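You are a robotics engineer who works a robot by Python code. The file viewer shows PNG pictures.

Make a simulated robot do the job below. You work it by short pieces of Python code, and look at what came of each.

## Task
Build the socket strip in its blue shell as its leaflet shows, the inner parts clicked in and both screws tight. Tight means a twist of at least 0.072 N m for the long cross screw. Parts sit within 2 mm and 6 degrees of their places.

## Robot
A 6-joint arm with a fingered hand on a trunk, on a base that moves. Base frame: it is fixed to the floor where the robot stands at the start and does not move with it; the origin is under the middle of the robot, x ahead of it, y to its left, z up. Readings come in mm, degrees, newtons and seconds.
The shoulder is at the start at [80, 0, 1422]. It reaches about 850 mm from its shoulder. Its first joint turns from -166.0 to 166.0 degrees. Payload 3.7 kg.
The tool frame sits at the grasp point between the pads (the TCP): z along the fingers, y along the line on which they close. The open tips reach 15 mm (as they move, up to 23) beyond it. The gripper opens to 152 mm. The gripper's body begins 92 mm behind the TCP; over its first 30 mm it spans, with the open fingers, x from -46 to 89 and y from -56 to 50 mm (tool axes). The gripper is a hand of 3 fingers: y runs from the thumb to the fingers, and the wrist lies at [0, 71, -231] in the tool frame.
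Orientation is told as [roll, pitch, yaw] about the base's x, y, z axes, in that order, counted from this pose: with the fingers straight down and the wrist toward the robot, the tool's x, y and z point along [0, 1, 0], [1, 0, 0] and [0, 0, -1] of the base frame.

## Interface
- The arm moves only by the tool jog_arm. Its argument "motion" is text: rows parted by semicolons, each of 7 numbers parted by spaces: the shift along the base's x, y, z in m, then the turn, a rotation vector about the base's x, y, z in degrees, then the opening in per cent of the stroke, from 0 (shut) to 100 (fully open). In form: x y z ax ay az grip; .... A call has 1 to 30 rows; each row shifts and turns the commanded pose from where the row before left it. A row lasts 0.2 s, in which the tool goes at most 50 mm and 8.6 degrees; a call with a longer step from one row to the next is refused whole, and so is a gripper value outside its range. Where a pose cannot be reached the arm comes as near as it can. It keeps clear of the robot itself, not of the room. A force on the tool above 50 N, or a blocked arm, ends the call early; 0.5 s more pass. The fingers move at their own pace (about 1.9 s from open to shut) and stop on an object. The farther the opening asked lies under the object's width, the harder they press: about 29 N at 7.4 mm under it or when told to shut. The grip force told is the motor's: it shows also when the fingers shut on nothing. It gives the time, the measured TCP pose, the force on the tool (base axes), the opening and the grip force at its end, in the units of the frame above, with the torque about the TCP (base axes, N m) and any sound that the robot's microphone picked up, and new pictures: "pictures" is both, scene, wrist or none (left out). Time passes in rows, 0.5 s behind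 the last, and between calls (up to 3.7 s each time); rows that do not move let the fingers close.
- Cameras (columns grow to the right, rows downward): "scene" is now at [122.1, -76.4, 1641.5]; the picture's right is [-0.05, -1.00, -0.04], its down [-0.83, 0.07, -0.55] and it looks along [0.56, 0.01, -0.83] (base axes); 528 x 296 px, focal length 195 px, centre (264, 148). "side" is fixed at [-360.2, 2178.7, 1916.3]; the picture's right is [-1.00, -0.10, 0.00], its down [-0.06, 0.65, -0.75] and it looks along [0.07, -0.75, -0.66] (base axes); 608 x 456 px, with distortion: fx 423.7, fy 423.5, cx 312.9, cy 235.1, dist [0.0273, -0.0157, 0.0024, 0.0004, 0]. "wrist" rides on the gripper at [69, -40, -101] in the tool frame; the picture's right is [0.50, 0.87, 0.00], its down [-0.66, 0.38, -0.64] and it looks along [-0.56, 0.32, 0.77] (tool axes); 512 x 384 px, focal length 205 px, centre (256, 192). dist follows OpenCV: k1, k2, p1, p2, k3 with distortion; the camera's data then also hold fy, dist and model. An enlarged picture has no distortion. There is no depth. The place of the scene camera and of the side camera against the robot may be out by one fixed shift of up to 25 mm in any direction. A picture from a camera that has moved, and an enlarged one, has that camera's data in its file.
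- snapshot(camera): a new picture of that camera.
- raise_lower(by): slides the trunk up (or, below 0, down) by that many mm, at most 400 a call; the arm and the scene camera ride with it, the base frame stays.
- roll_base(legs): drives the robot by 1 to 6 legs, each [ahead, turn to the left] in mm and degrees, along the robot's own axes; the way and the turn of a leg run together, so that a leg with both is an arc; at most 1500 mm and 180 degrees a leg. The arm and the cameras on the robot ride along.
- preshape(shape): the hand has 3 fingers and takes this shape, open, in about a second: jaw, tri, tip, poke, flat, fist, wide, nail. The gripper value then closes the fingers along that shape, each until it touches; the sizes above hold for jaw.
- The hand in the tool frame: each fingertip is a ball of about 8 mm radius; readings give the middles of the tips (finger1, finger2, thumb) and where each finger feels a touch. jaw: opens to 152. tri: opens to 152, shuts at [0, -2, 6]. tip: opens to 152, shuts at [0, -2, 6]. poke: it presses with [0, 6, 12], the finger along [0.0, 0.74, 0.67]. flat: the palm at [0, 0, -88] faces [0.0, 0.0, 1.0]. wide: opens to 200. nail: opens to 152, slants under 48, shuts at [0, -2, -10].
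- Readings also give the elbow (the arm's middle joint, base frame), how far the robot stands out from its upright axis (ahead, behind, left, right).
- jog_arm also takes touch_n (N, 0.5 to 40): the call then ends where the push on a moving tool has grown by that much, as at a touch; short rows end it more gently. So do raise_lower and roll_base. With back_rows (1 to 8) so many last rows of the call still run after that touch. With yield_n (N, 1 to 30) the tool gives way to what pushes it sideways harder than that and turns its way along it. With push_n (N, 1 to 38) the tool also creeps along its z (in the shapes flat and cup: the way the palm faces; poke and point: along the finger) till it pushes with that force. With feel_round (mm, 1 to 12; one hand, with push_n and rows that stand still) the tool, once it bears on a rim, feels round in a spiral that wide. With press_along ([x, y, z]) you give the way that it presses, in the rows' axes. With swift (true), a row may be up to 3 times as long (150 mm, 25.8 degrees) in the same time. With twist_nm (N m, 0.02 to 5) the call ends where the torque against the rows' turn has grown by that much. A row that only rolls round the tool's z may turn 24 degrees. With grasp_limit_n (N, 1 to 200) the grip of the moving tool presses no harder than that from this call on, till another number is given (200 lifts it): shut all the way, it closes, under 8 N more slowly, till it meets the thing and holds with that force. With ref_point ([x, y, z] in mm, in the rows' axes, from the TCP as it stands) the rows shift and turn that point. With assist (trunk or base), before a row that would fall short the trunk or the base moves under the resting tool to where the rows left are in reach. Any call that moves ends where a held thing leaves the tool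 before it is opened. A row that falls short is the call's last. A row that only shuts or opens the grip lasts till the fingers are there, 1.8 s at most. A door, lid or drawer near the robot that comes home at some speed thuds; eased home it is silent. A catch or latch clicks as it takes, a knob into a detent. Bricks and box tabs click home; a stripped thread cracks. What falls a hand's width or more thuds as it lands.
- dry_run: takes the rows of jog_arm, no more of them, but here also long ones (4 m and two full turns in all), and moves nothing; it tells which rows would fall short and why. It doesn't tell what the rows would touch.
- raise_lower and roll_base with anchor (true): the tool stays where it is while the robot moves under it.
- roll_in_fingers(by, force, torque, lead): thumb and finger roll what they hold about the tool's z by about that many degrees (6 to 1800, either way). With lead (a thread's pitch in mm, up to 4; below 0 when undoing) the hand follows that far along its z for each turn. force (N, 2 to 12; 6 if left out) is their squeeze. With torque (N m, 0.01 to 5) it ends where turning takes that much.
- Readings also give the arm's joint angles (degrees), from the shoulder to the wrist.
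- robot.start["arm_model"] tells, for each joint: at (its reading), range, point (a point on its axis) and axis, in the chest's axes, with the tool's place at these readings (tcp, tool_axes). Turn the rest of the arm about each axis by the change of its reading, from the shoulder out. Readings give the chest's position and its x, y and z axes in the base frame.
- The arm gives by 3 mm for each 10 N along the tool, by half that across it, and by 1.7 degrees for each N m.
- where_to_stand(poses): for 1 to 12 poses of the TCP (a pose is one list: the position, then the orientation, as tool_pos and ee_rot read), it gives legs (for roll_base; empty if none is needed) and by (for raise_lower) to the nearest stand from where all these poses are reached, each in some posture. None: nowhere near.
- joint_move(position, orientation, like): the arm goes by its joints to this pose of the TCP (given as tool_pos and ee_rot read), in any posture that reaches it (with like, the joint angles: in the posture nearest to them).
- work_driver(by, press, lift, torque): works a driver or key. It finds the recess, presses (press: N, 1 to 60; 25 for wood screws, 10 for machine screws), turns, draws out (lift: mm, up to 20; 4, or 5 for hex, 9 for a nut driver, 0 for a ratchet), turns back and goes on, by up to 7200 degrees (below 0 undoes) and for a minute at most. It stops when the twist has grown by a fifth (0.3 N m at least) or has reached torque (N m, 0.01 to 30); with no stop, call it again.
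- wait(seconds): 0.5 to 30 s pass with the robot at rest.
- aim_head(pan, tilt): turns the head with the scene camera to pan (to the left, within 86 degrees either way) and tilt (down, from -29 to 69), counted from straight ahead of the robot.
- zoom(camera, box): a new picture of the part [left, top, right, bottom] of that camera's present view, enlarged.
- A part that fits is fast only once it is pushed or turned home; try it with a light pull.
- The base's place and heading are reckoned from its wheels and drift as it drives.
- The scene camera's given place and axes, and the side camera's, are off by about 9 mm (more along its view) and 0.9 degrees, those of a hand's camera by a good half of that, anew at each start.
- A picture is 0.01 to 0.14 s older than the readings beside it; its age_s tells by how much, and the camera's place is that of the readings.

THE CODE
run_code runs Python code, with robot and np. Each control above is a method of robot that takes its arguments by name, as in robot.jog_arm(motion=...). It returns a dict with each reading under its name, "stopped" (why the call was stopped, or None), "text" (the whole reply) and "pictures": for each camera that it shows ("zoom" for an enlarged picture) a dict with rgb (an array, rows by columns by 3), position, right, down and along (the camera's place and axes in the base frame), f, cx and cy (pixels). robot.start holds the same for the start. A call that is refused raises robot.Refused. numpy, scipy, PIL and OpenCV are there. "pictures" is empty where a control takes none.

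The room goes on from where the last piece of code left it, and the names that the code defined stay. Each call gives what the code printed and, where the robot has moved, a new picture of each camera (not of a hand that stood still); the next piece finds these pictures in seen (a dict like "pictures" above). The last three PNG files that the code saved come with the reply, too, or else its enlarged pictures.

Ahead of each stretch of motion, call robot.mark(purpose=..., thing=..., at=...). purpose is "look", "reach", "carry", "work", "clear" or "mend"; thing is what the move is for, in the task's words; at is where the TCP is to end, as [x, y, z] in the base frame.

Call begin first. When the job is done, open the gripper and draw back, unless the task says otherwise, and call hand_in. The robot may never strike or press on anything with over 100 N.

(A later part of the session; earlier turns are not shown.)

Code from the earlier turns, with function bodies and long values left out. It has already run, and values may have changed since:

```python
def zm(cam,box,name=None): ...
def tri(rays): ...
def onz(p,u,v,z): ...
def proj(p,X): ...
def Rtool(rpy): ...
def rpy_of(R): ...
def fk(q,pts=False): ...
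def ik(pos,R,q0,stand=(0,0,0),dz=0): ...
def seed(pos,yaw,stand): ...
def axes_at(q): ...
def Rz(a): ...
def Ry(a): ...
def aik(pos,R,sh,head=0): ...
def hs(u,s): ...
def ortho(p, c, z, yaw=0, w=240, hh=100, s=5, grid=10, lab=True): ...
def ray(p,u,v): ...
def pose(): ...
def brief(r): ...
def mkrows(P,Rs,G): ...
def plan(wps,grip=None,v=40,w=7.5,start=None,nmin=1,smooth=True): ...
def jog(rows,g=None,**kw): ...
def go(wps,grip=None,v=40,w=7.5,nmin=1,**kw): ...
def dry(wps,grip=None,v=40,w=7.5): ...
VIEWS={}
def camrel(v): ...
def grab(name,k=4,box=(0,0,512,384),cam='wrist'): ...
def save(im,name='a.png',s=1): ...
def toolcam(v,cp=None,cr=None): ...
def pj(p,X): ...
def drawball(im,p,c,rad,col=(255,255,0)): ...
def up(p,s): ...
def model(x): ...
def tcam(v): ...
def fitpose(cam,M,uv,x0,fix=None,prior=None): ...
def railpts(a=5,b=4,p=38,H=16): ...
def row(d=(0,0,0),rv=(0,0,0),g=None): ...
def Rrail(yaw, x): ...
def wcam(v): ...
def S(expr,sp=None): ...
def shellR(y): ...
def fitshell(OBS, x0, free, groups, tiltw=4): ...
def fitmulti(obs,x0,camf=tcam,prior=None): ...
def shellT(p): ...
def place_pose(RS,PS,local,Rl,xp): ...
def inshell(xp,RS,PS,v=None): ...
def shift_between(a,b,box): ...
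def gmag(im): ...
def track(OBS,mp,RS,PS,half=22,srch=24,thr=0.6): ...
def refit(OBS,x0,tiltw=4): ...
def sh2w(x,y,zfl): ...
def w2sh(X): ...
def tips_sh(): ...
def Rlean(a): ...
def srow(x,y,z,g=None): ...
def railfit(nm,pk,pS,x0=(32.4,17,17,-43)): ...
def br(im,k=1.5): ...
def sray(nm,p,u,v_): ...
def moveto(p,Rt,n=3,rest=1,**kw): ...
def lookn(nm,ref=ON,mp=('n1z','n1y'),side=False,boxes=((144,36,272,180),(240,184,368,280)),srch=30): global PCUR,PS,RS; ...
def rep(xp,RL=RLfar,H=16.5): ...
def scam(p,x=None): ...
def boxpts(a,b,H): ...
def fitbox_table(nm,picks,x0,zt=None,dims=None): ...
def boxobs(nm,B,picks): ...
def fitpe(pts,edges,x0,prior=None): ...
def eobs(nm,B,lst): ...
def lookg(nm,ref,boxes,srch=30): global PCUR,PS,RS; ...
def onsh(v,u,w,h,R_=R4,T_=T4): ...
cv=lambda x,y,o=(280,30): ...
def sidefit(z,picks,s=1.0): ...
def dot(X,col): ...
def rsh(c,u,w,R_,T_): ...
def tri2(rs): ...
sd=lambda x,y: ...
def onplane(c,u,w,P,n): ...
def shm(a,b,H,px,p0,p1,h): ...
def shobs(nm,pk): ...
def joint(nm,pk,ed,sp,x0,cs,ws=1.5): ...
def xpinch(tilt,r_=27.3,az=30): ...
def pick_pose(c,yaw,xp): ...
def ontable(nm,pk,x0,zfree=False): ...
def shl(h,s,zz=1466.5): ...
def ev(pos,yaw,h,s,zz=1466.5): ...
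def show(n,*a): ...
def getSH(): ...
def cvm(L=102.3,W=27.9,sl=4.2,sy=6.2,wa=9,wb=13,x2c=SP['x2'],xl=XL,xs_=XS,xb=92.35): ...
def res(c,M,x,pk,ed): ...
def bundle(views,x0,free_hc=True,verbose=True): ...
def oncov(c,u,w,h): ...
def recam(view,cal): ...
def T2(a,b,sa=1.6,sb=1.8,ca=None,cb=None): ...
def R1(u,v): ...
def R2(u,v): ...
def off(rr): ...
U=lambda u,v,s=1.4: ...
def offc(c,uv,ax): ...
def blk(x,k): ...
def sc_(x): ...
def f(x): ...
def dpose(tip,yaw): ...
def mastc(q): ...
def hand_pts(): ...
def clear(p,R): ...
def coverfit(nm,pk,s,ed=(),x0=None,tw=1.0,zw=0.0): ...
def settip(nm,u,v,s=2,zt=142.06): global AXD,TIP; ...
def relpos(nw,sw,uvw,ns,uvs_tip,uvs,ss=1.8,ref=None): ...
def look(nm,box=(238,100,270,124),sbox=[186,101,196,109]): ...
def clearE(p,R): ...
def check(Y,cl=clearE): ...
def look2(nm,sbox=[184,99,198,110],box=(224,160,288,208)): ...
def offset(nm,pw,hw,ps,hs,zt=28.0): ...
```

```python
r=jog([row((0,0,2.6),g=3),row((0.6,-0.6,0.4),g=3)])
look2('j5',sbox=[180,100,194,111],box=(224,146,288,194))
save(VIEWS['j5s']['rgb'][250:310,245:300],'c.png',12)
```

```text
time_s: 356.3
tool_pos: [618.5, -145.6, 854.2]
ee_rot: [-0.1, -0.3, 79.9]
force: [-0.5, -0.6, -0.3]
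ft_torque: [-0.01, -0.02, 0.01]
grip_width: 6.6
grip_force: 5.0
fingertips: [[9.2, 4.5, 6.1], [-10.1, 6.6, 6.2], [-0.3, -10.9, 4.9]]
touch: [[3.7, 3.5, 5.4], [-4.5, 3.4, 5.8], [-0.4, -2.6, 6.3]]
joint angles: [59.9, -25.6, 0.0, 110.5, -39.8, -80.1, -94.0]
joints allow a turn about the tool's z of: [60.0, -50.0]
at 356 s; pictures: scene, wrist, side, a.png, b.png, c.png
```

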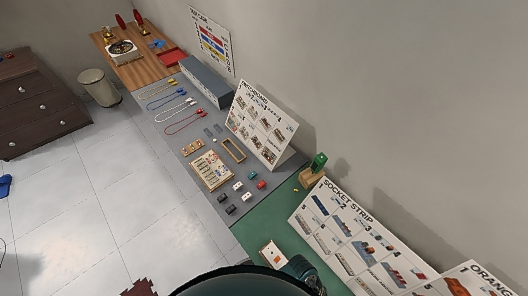

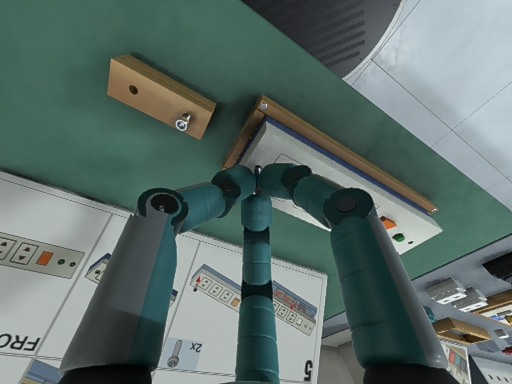

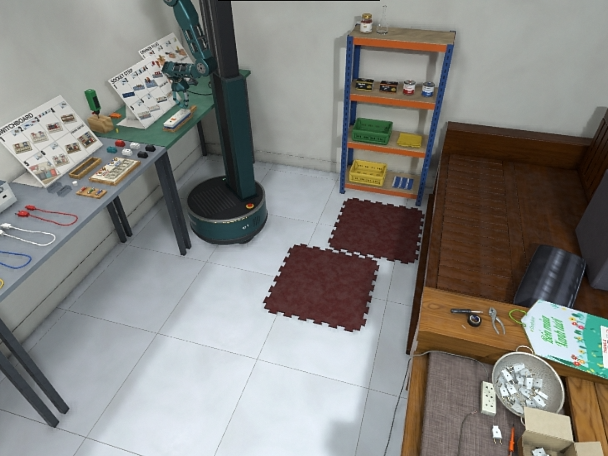

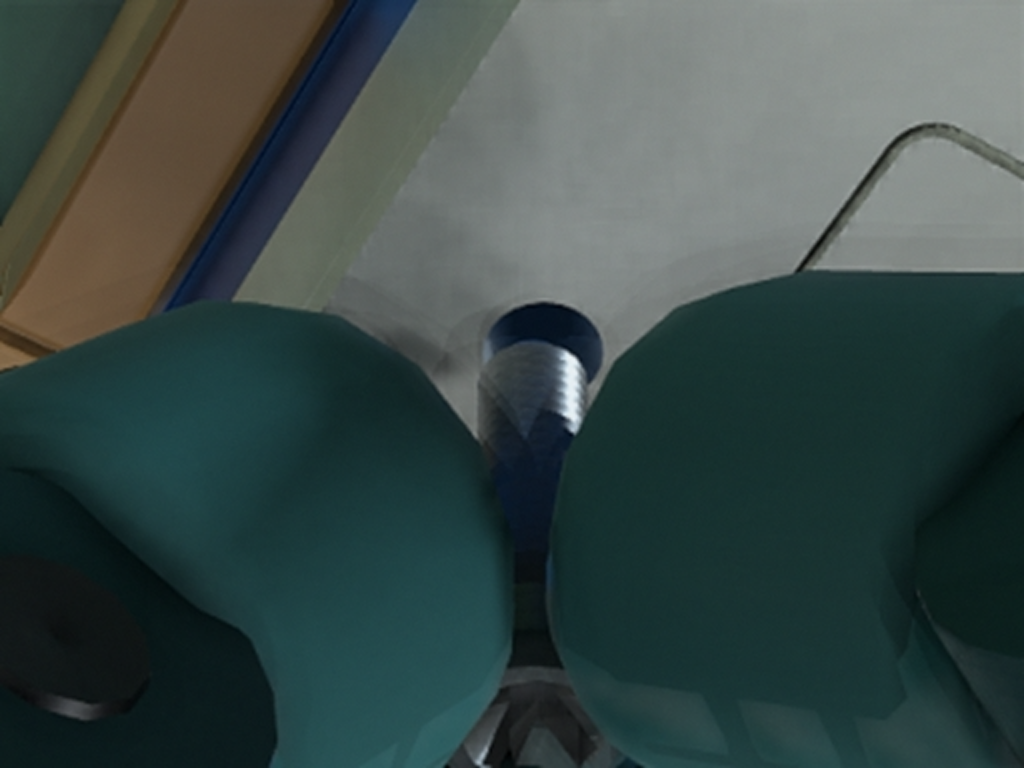

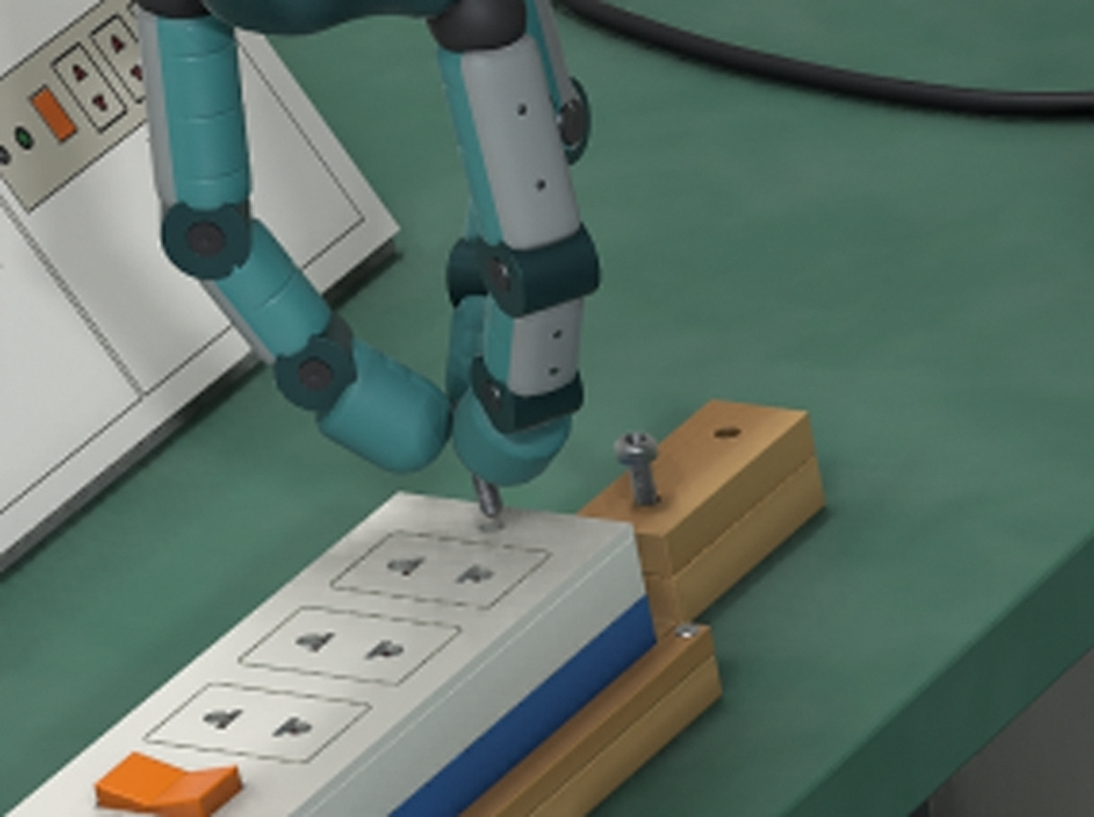

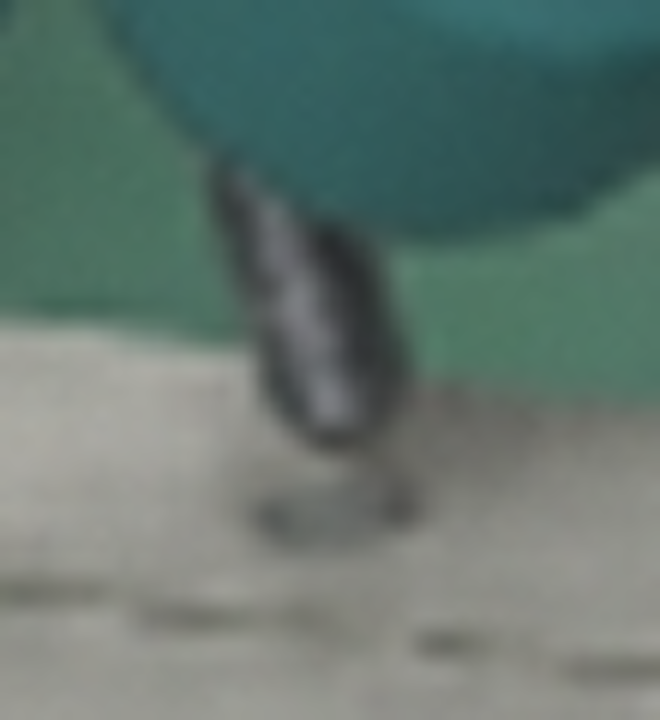

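```python
r=jog([row((0.23,0.4,-1.0),g=3),row((0,0,-1.0),g=3)])
look2('j6',sbox=[180,100,194,111],box=(224,146,288,194))
save(VIEWS['j6s']['rgb'][250:310,245:300],'c.png',12)
```

```text
time_s: 357.2
tool_pos: [618.9, -144.1, 851.0]
ee_rot: [-0.1, -0.3, 79.9]
force: [0.4, -0.1, 0.5]
ft_torque: [0.02, -0.04, 0.0]
grip_width: 6.4
grip_force: 5.2
fingertips: [[9.2, 4.5, 6.1], [-10.1, 6.6, 6.2], [-0.3, -10.9, 4.9]]
touch: [[3.8, 2.7, 6.5], [-4.2, 2.4, 6.4], [-0.5, -3.3, 5.7]]
joint angles: [59.7, -25.5, 0.0, 109.9, -39.9, -79.9, -93.5]
joints allow a turn about the tool's z of: [60.0, -50.0]
at 357 s; pictures: scene, wrist, side, a.png, b.png, c.png
```

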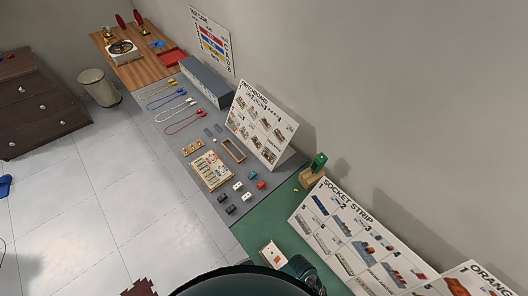

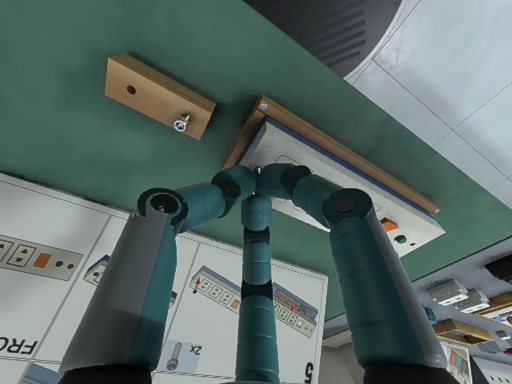

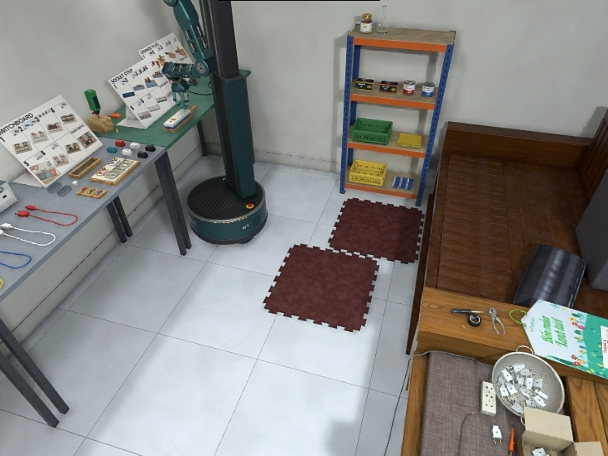

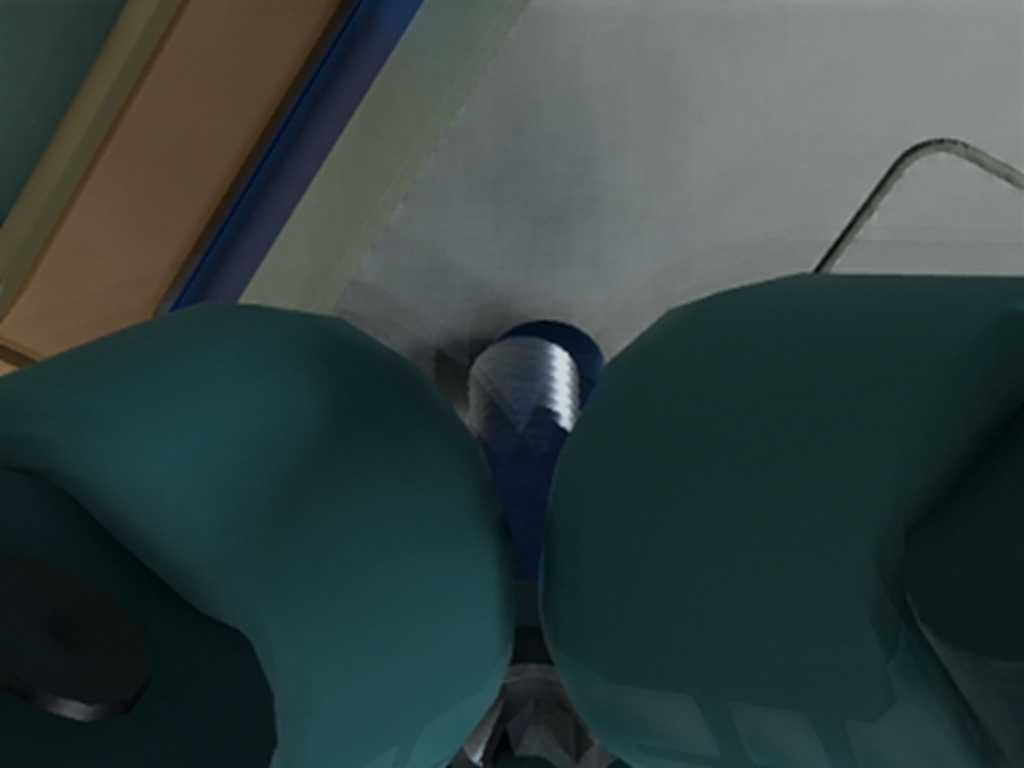

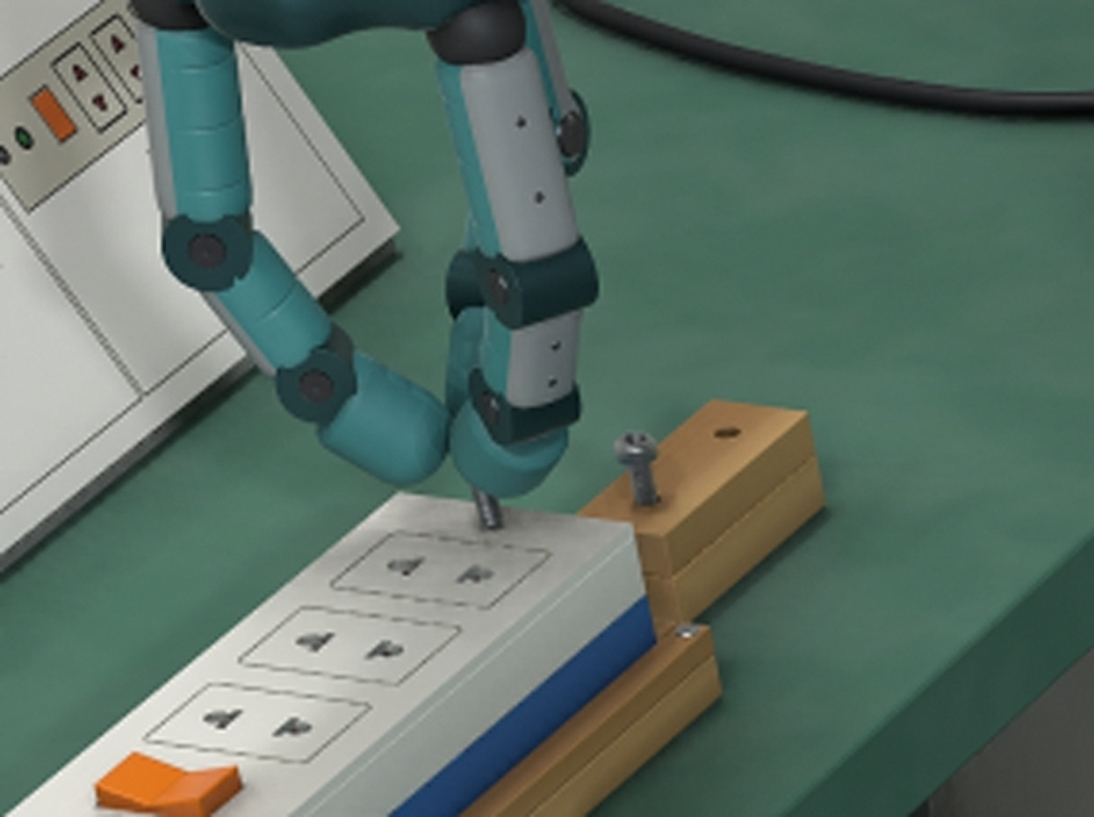

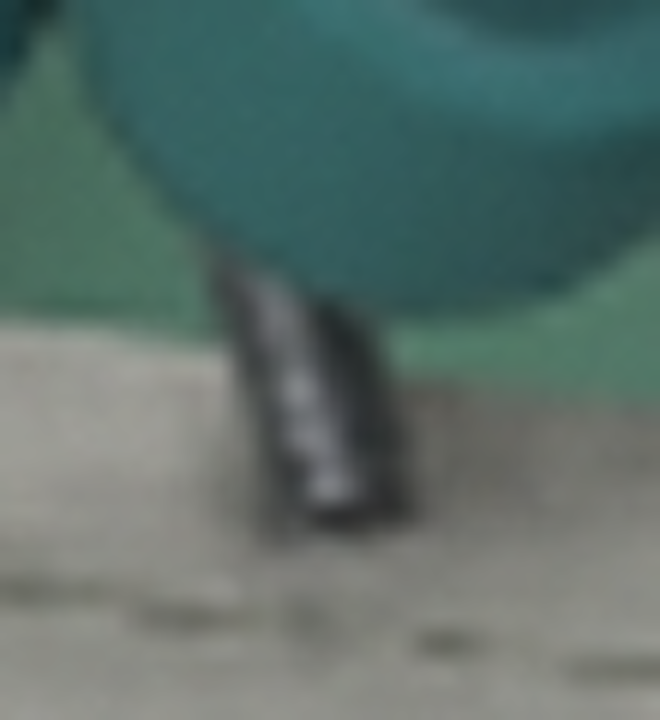

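```python
r=jog([row((-0.35,0.8,0.3),g=3)])
look2('j7',sbox=[180,100,194,111],box=(224,146,288,194))
save(VIEWS['j7s']['rgb'][250:310,245:300],'c.png',12)
```

```text
time_s: 357.9
tool_pos: [617.9, -143.8, 851.2]
ee_rot: [-0.1, -0.3, 79.9]
force: [-0.5, -0.8, -0.4]
ft_torque: [0.03, 0.01, 0.02]
grip_width: 6.4
grip_force: 4.7
fingertips: [[9.2, 4.5, 6.1], [-8.6, 4.8, 6.0], [-0.3, -10.9, 4.9]]
touch: [[4.0, 3.4, 5.9], [-4.9, 2.8, 6.4], [0.9, -4.7, 5.9]]
joint angles: [59.5, -25.6, 0.0, 109.9, -39.9, -79.9, -93.3]
joints allow a turn about the tool's z of: [60.0, -50.0]
at 358 s; pictures: scene, wrist, side, a.png, b.png, c.png
```

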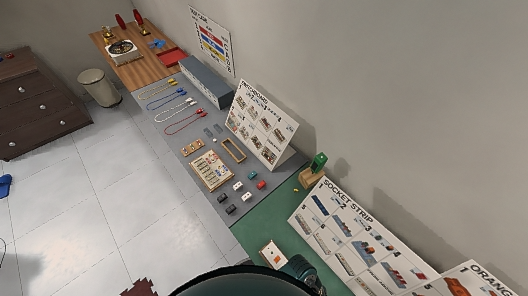

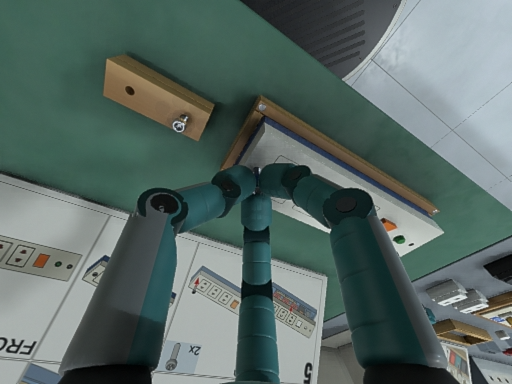

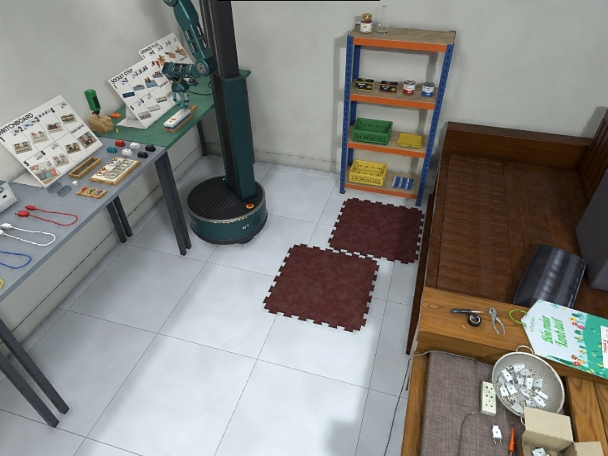

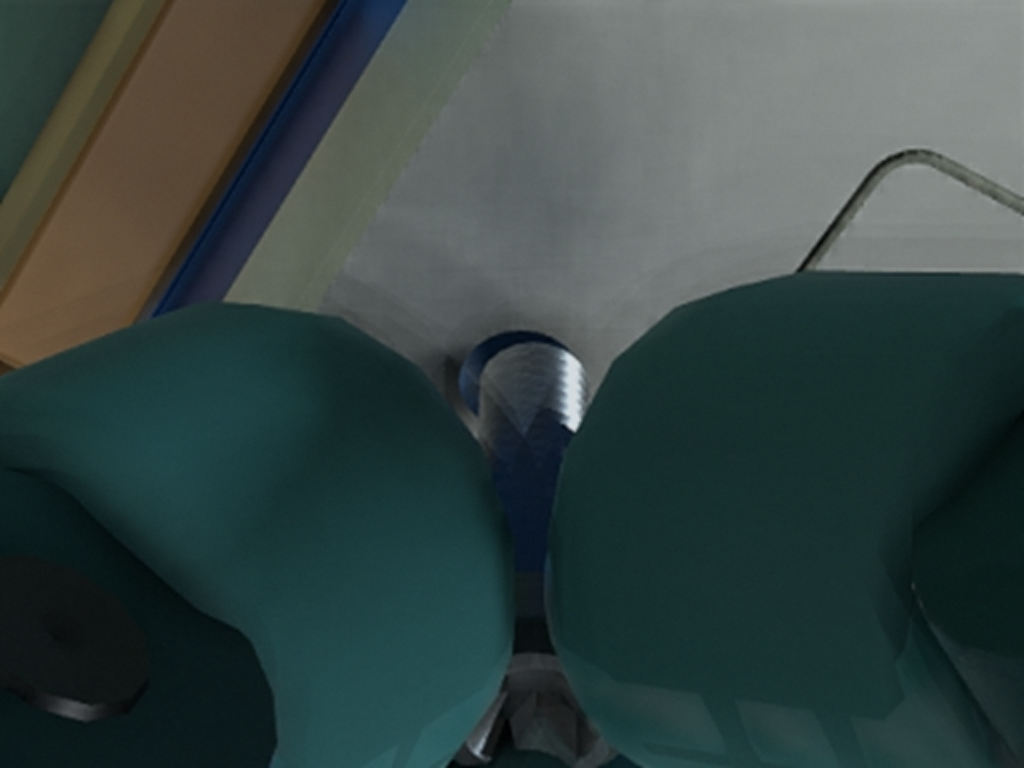

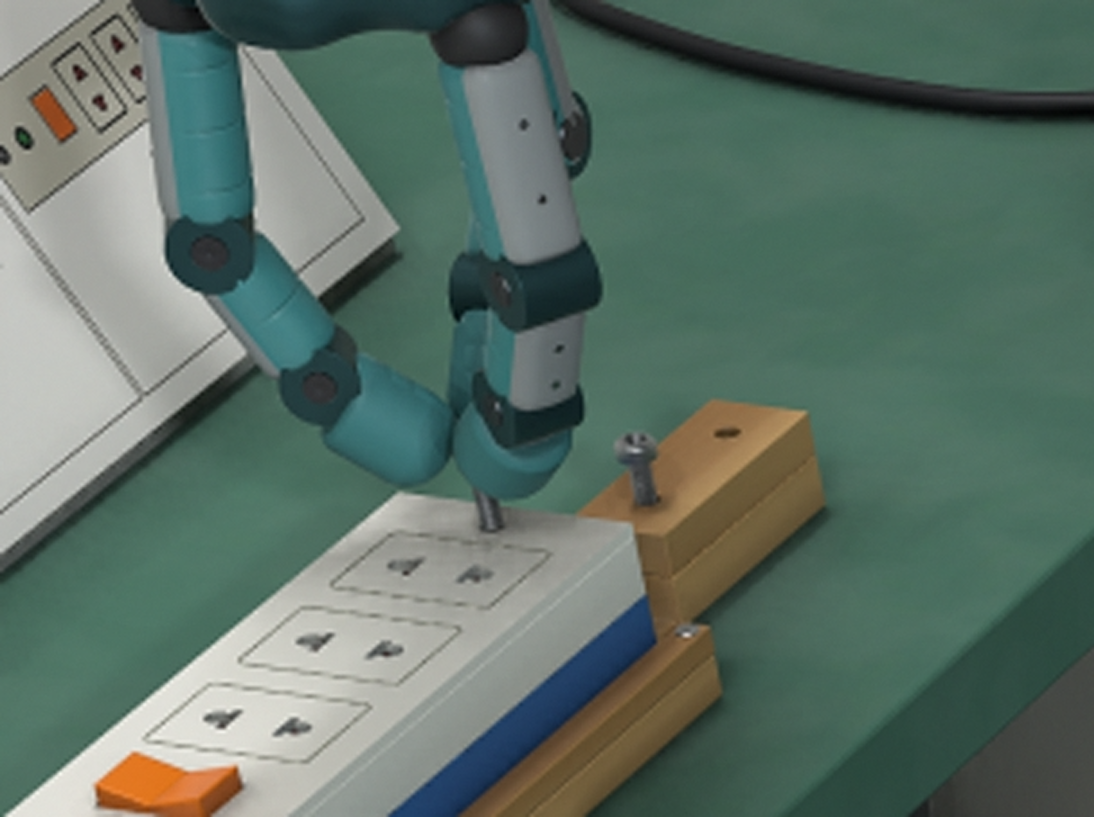

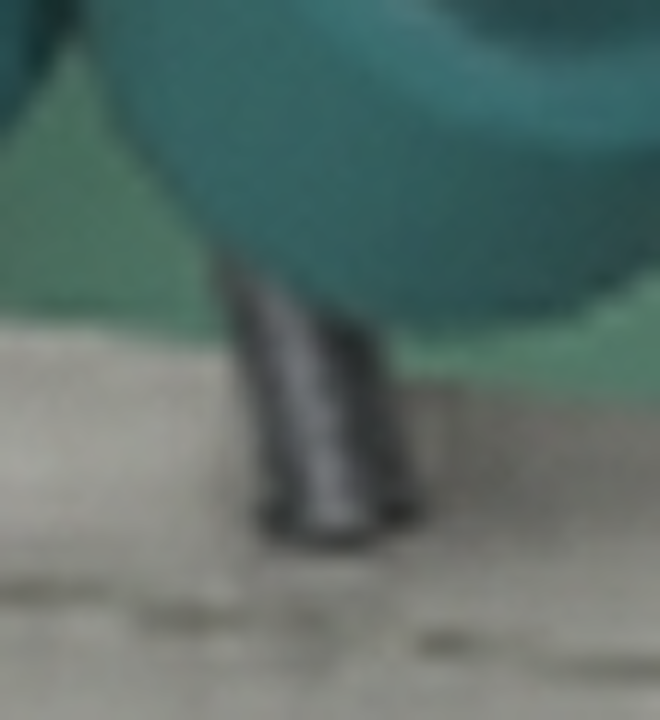

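```python
r=jog([row((0.10,-0.35,0),g=3),row((0.03,-0.12,-0.3),g=3),row((0,0,-0.6),g=3),row((0,0,-0.8),g=3),row((0,0,-0.8),g=3),row((0,0,-0.8),g=3)],touch_n=1.8)
look2('j8',sbox=[180,100,194,111],box=(224,146,288,194))
save(VIEWS['j8s']['rgb'][250:310,245:300],'c.png',12)
```

```text
time_s: 359.6
tool_pos: [617.6, -144.5, 847.2]
ee_rot: [-0.1, -0.3, 79.9]
force: [0.9, -0.4, 0.3]
ft_torque: [0.0, 0.02, 0.01]
grip_width: 6.6
grip_force: 4.9
fingertips: [[9.2, 4.5, 6.1], [-8.6, 4.8, 6.0], [-0.3, -10.9, 4.9]]
touch: [[3.2, 3.1, 5.7], [-4.2, 2.7, 6.4], [-0.1, -4.0, 6.4]]
joint angles: [59.5, -25.5, 0.0, 109.3, -40.0, -79.5, -92.9]
joints allow a turn about the tool's z of: [60.0, -50.0]
at 360 s; pictures: scene, wrist, side, a.png, b.png, c.png
```

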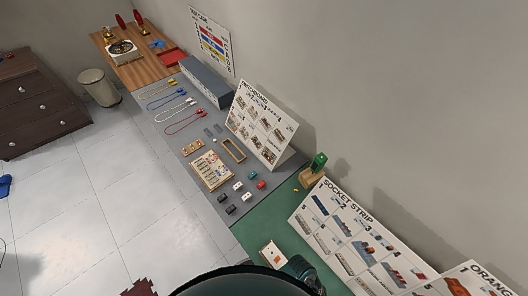

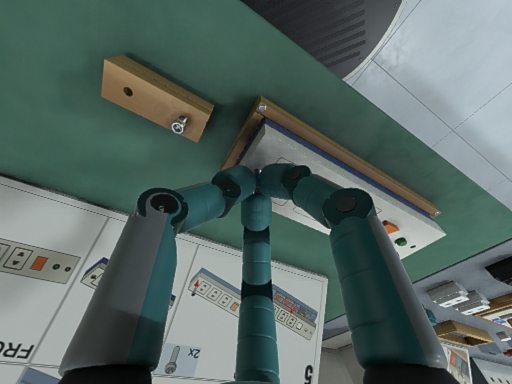

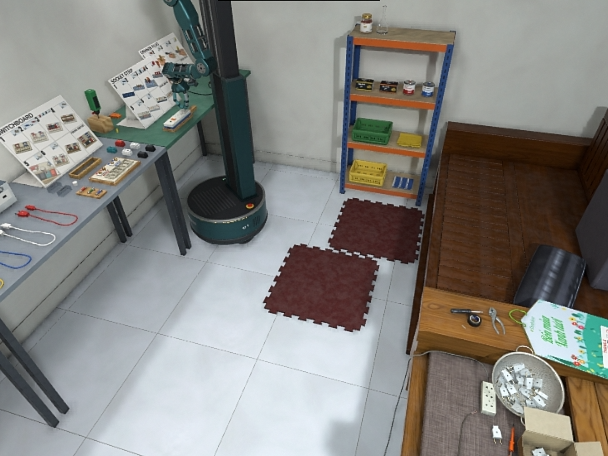

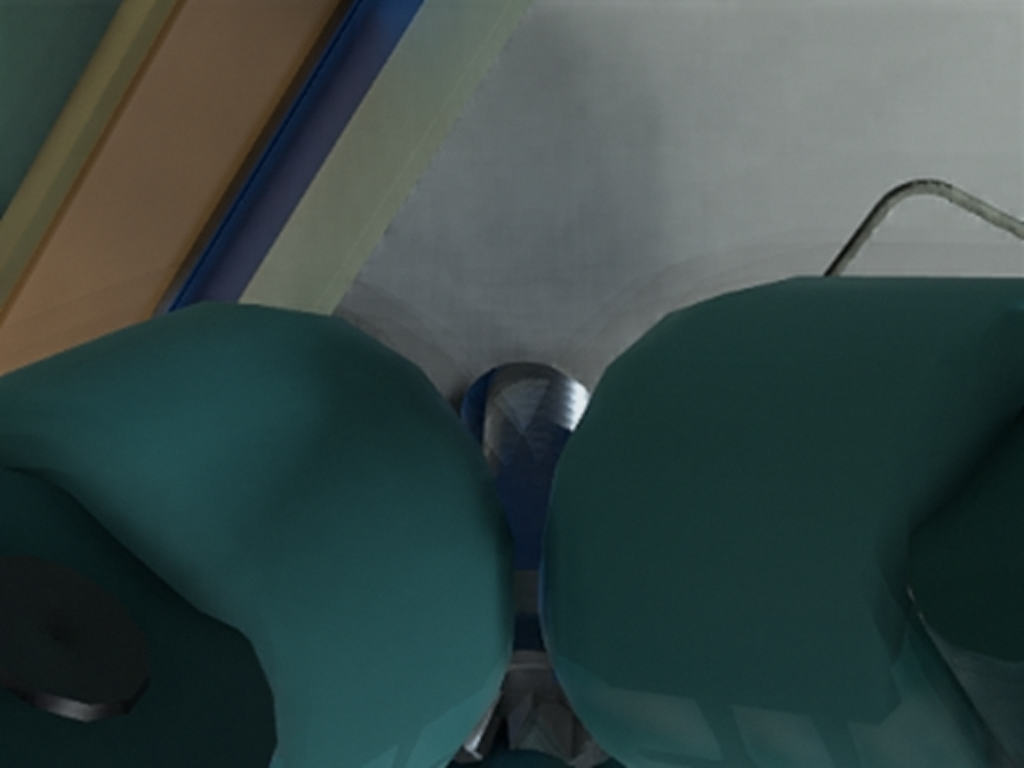

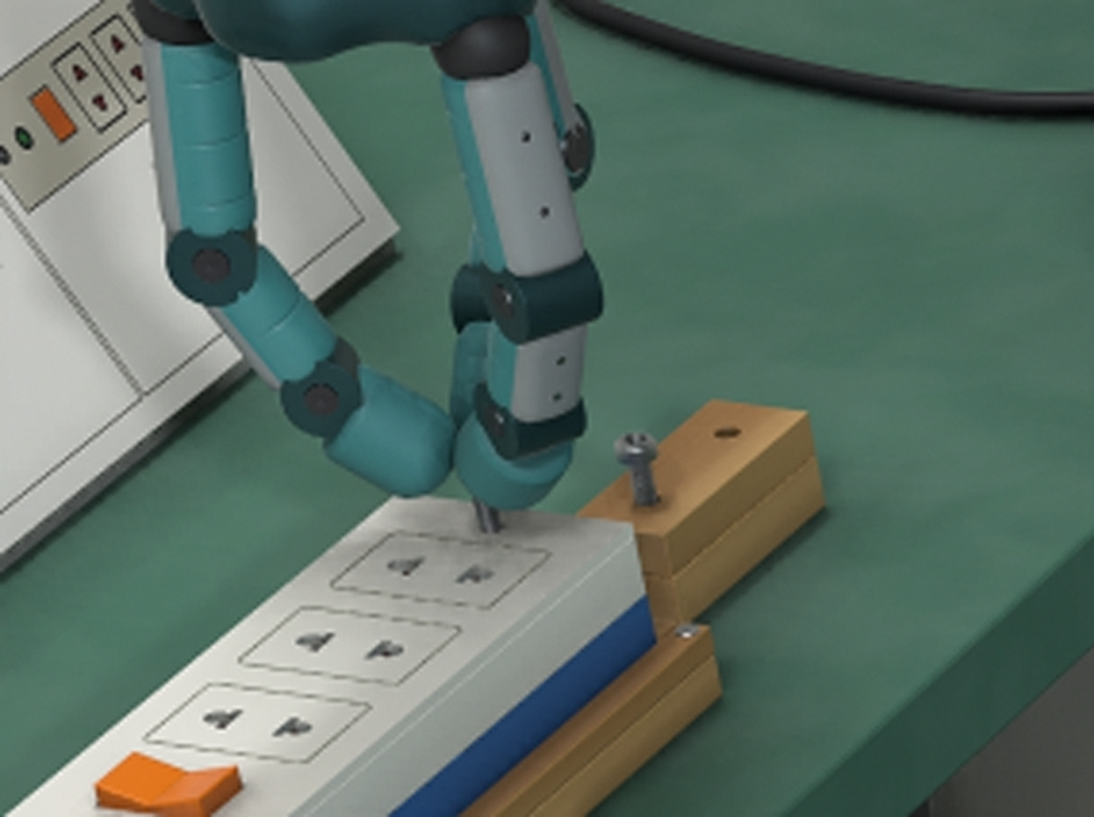

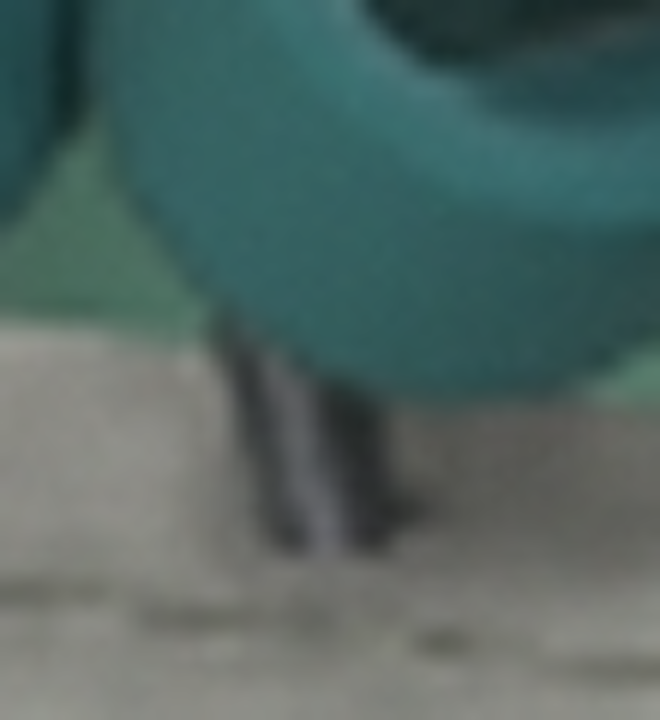

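```python
r=jog([row((0.05,-0.25,-1.5),g=3),row((0,-0.1,-2),g=3),row((0,0,-2),g=3),row((0,0,-1.5),g=3)]+[row((0,0,-1),g=3)]*4,touch_n=1.8)
look2('j9',sbox=[180,100,194,111],box=(224,146,288,194))
save(VIEWS['j9s']['rgb'][250:310,245:300],'c.png',12)
```

```text
time_s: 362.1
tool_pos: [618.9, -143.0, 836.6]
ee_rot: [-0.1, -0.3, 79.9]
force: [0.3, -0.4, 0.6]
ft_torque: [-0.03, 0.0, 0.02]
grip_width: 6.4
grip_force: 5.1
fingertips: [[9.2, 4.6, 5.4], [-10.5, 4.7, 6.2], [-0.3, -9.3, 6.1]]
touch: [[3.6, 2.3, 5.4], [-5.2, 3.5, 7.4], [-0.7, -3.8, 5.7]]
joint angles: [59.6, -25.0, 0.0, 106.5, -40.2, -77.7, -91.5]
joints allow a turn about the tool's z of: [60.0, -40.0]
stopped in row 8: the force on the tool changed by as much as was asked; the commanded pose now lies on the row's line, as far along as the tool got
at 362 s; pictures: scene, wrist, side, a.png, b.png, c.png
```

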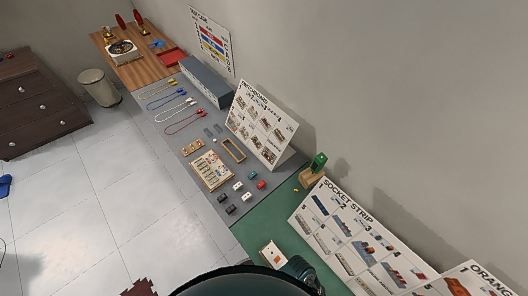

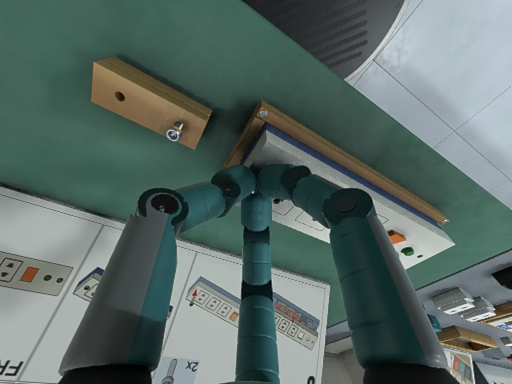

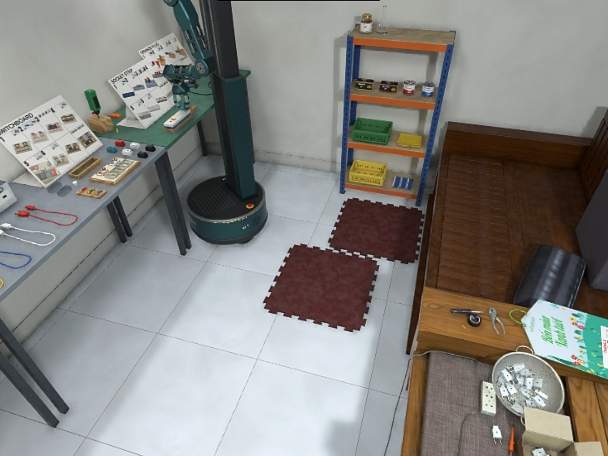

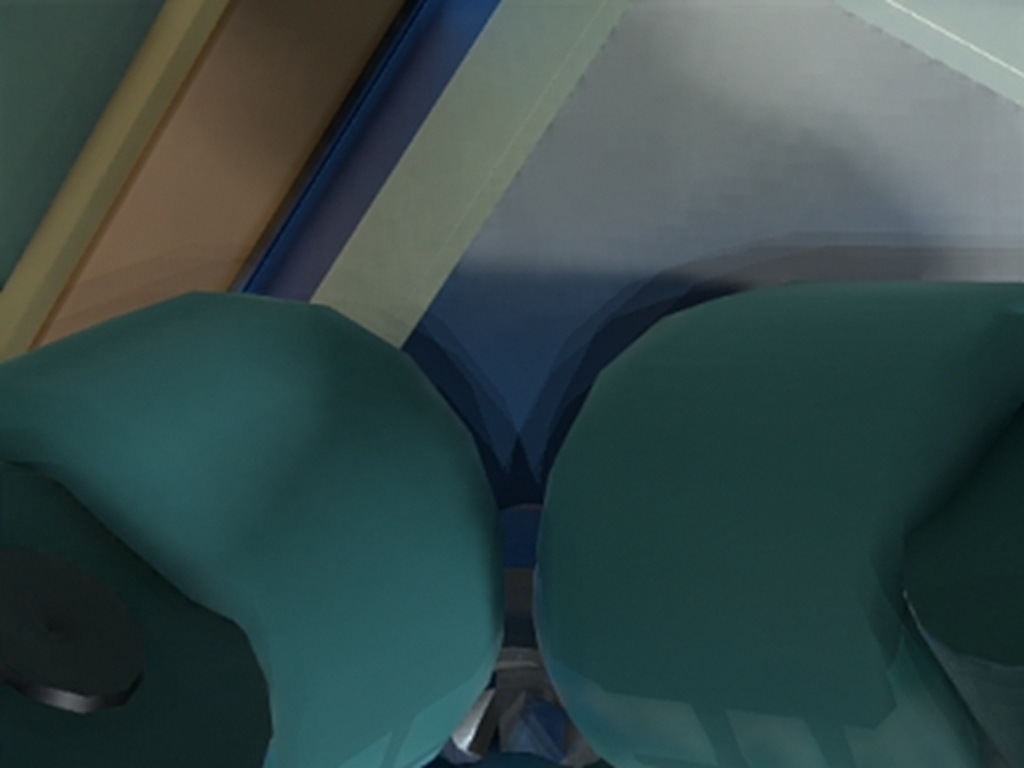

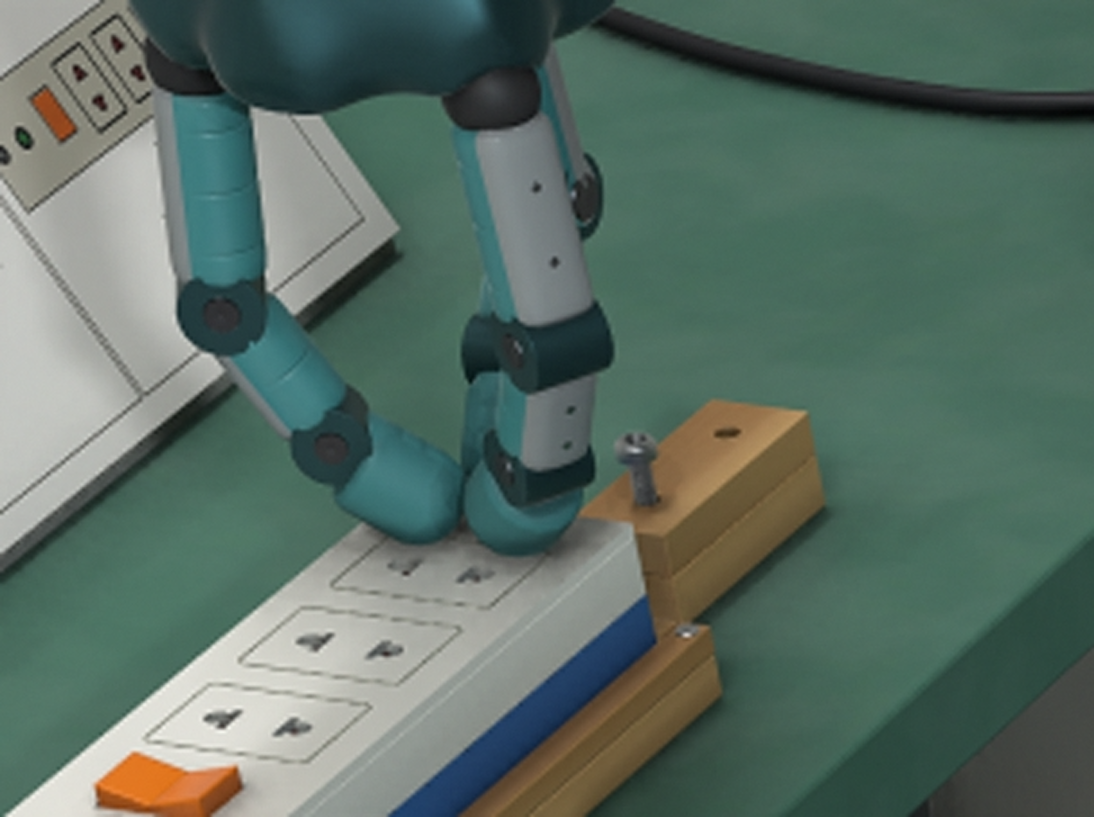

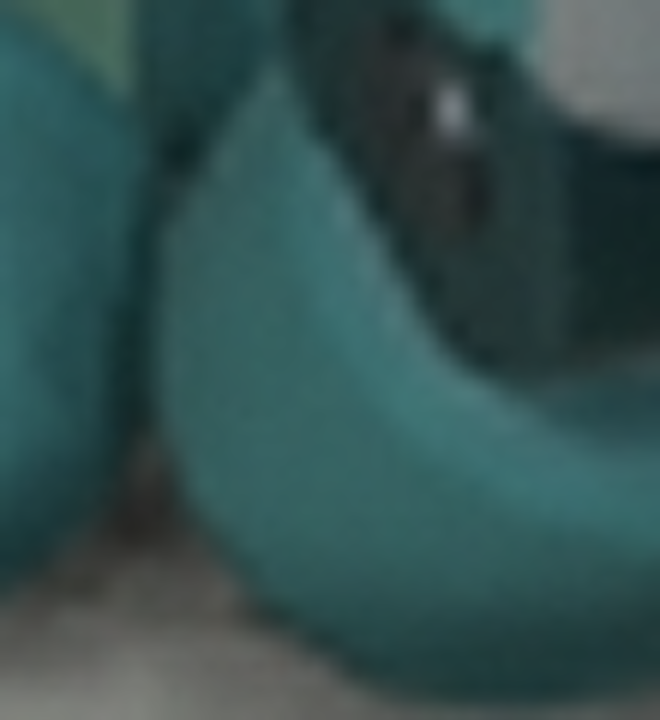

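```python
robot.mark(purpose='clear',thing='first cross screw',at=[618,-144,866])
r=jog([row((0,0,1.0),g=3),row(g=7),row(g=14),row((0,0,6),g=16),row((0,0,12),g=16)])
look2('j10',sbox=[180,100,194,111],box=(224,146,288,194))
save(VIEWS['j10s']['rgb'][250:310,245:300],'c.png',12)
```

```text
time_s: 364.1
tool_pos: [617.6, -144.2, 856.7]
ee_rot: [-0.1, -0.2, 79.9]
force: [0.2, -0.4, 0.4]
ft_torque: [0.0, -0.04, 0.01]
grip_width: 26.1
grip_force: 0.0
fingertips: [[17.5, 10.0, 5.8], [-17.9, 10.6, 5.8], [0.3, -20.0, 6.7]]
joint angles: [59.5, -25.9, 0.0, 111.2, -39.8, -80.6, -94.0]
joints allow a turn about the tool's z of: [60.0, -50.0]
at 364 s; pictures: scene, wrist, side, a.png, b.png, c.png
```

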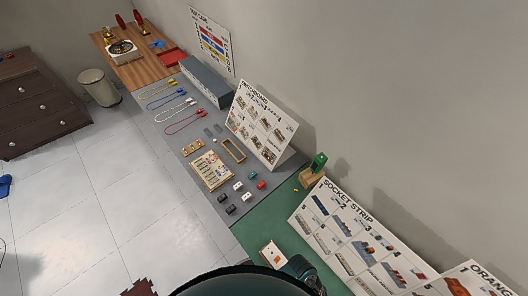

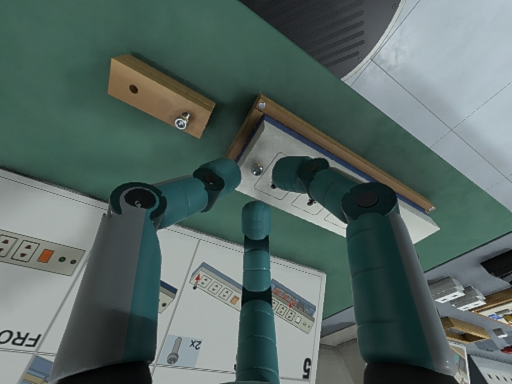

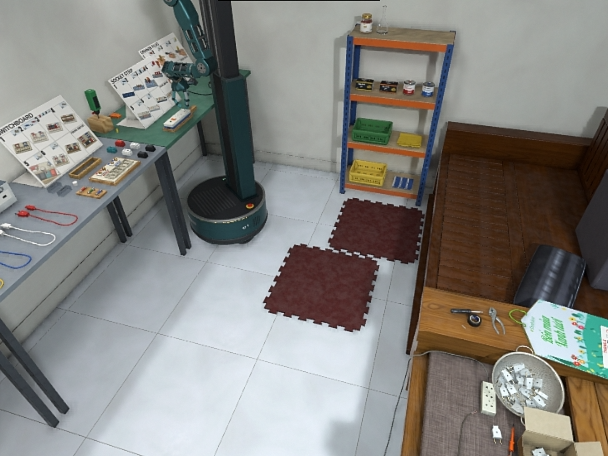

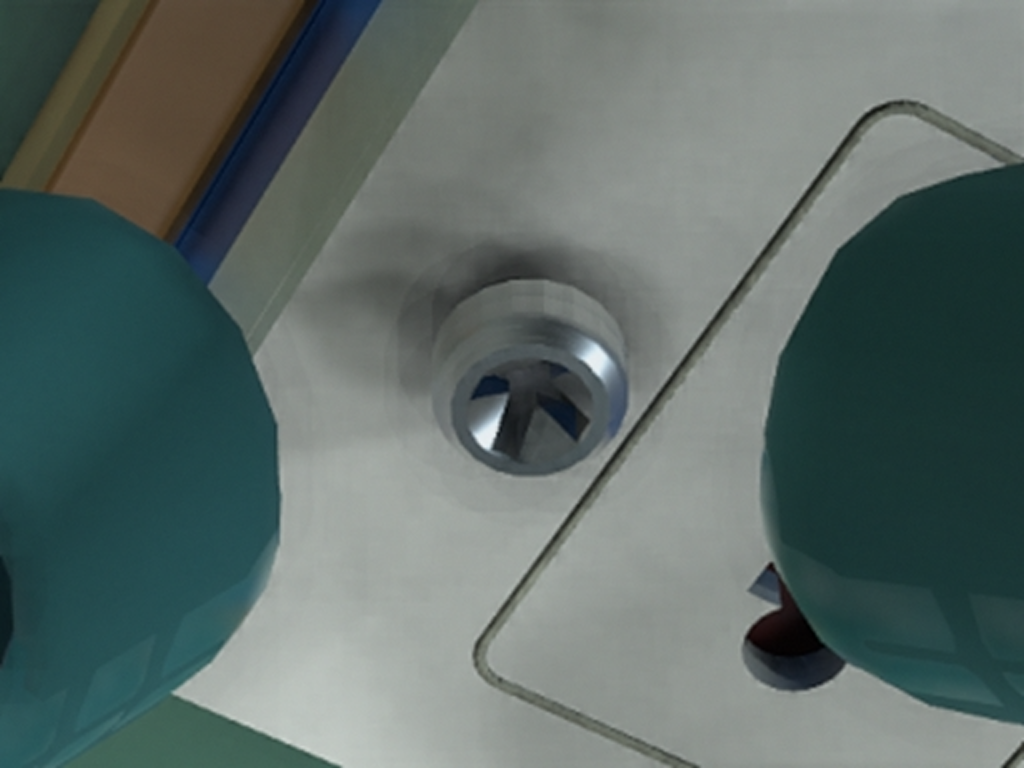

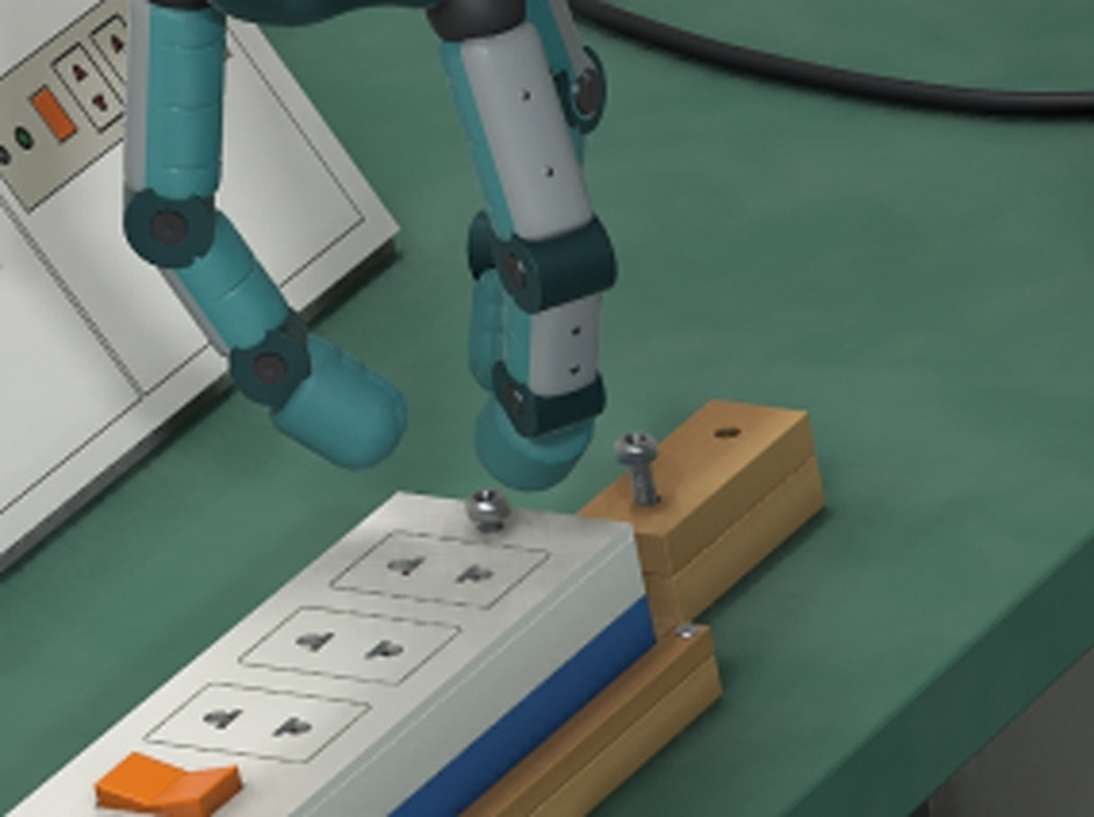

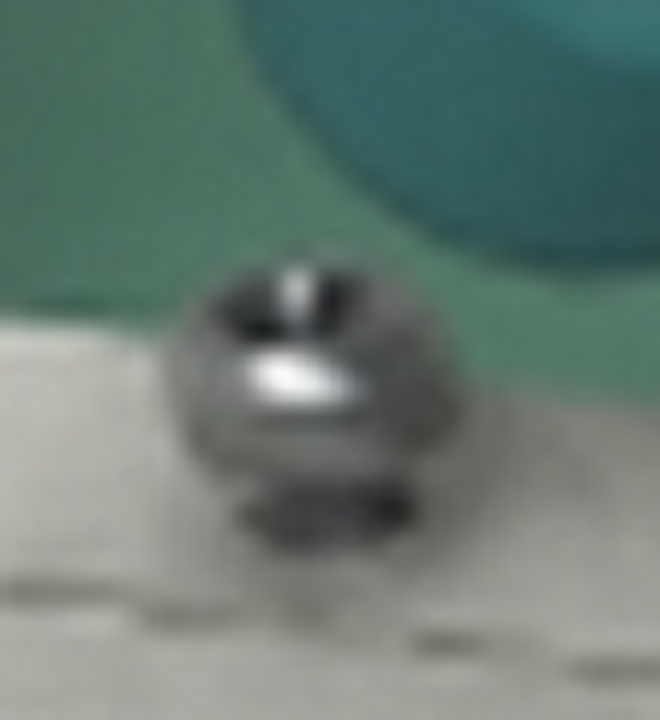

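```python
v=grab('k0',4,(100,48,228,144)); save(v['rgb'],'a.png',2)
```

```text
at 364 s; pictures: a.png
```

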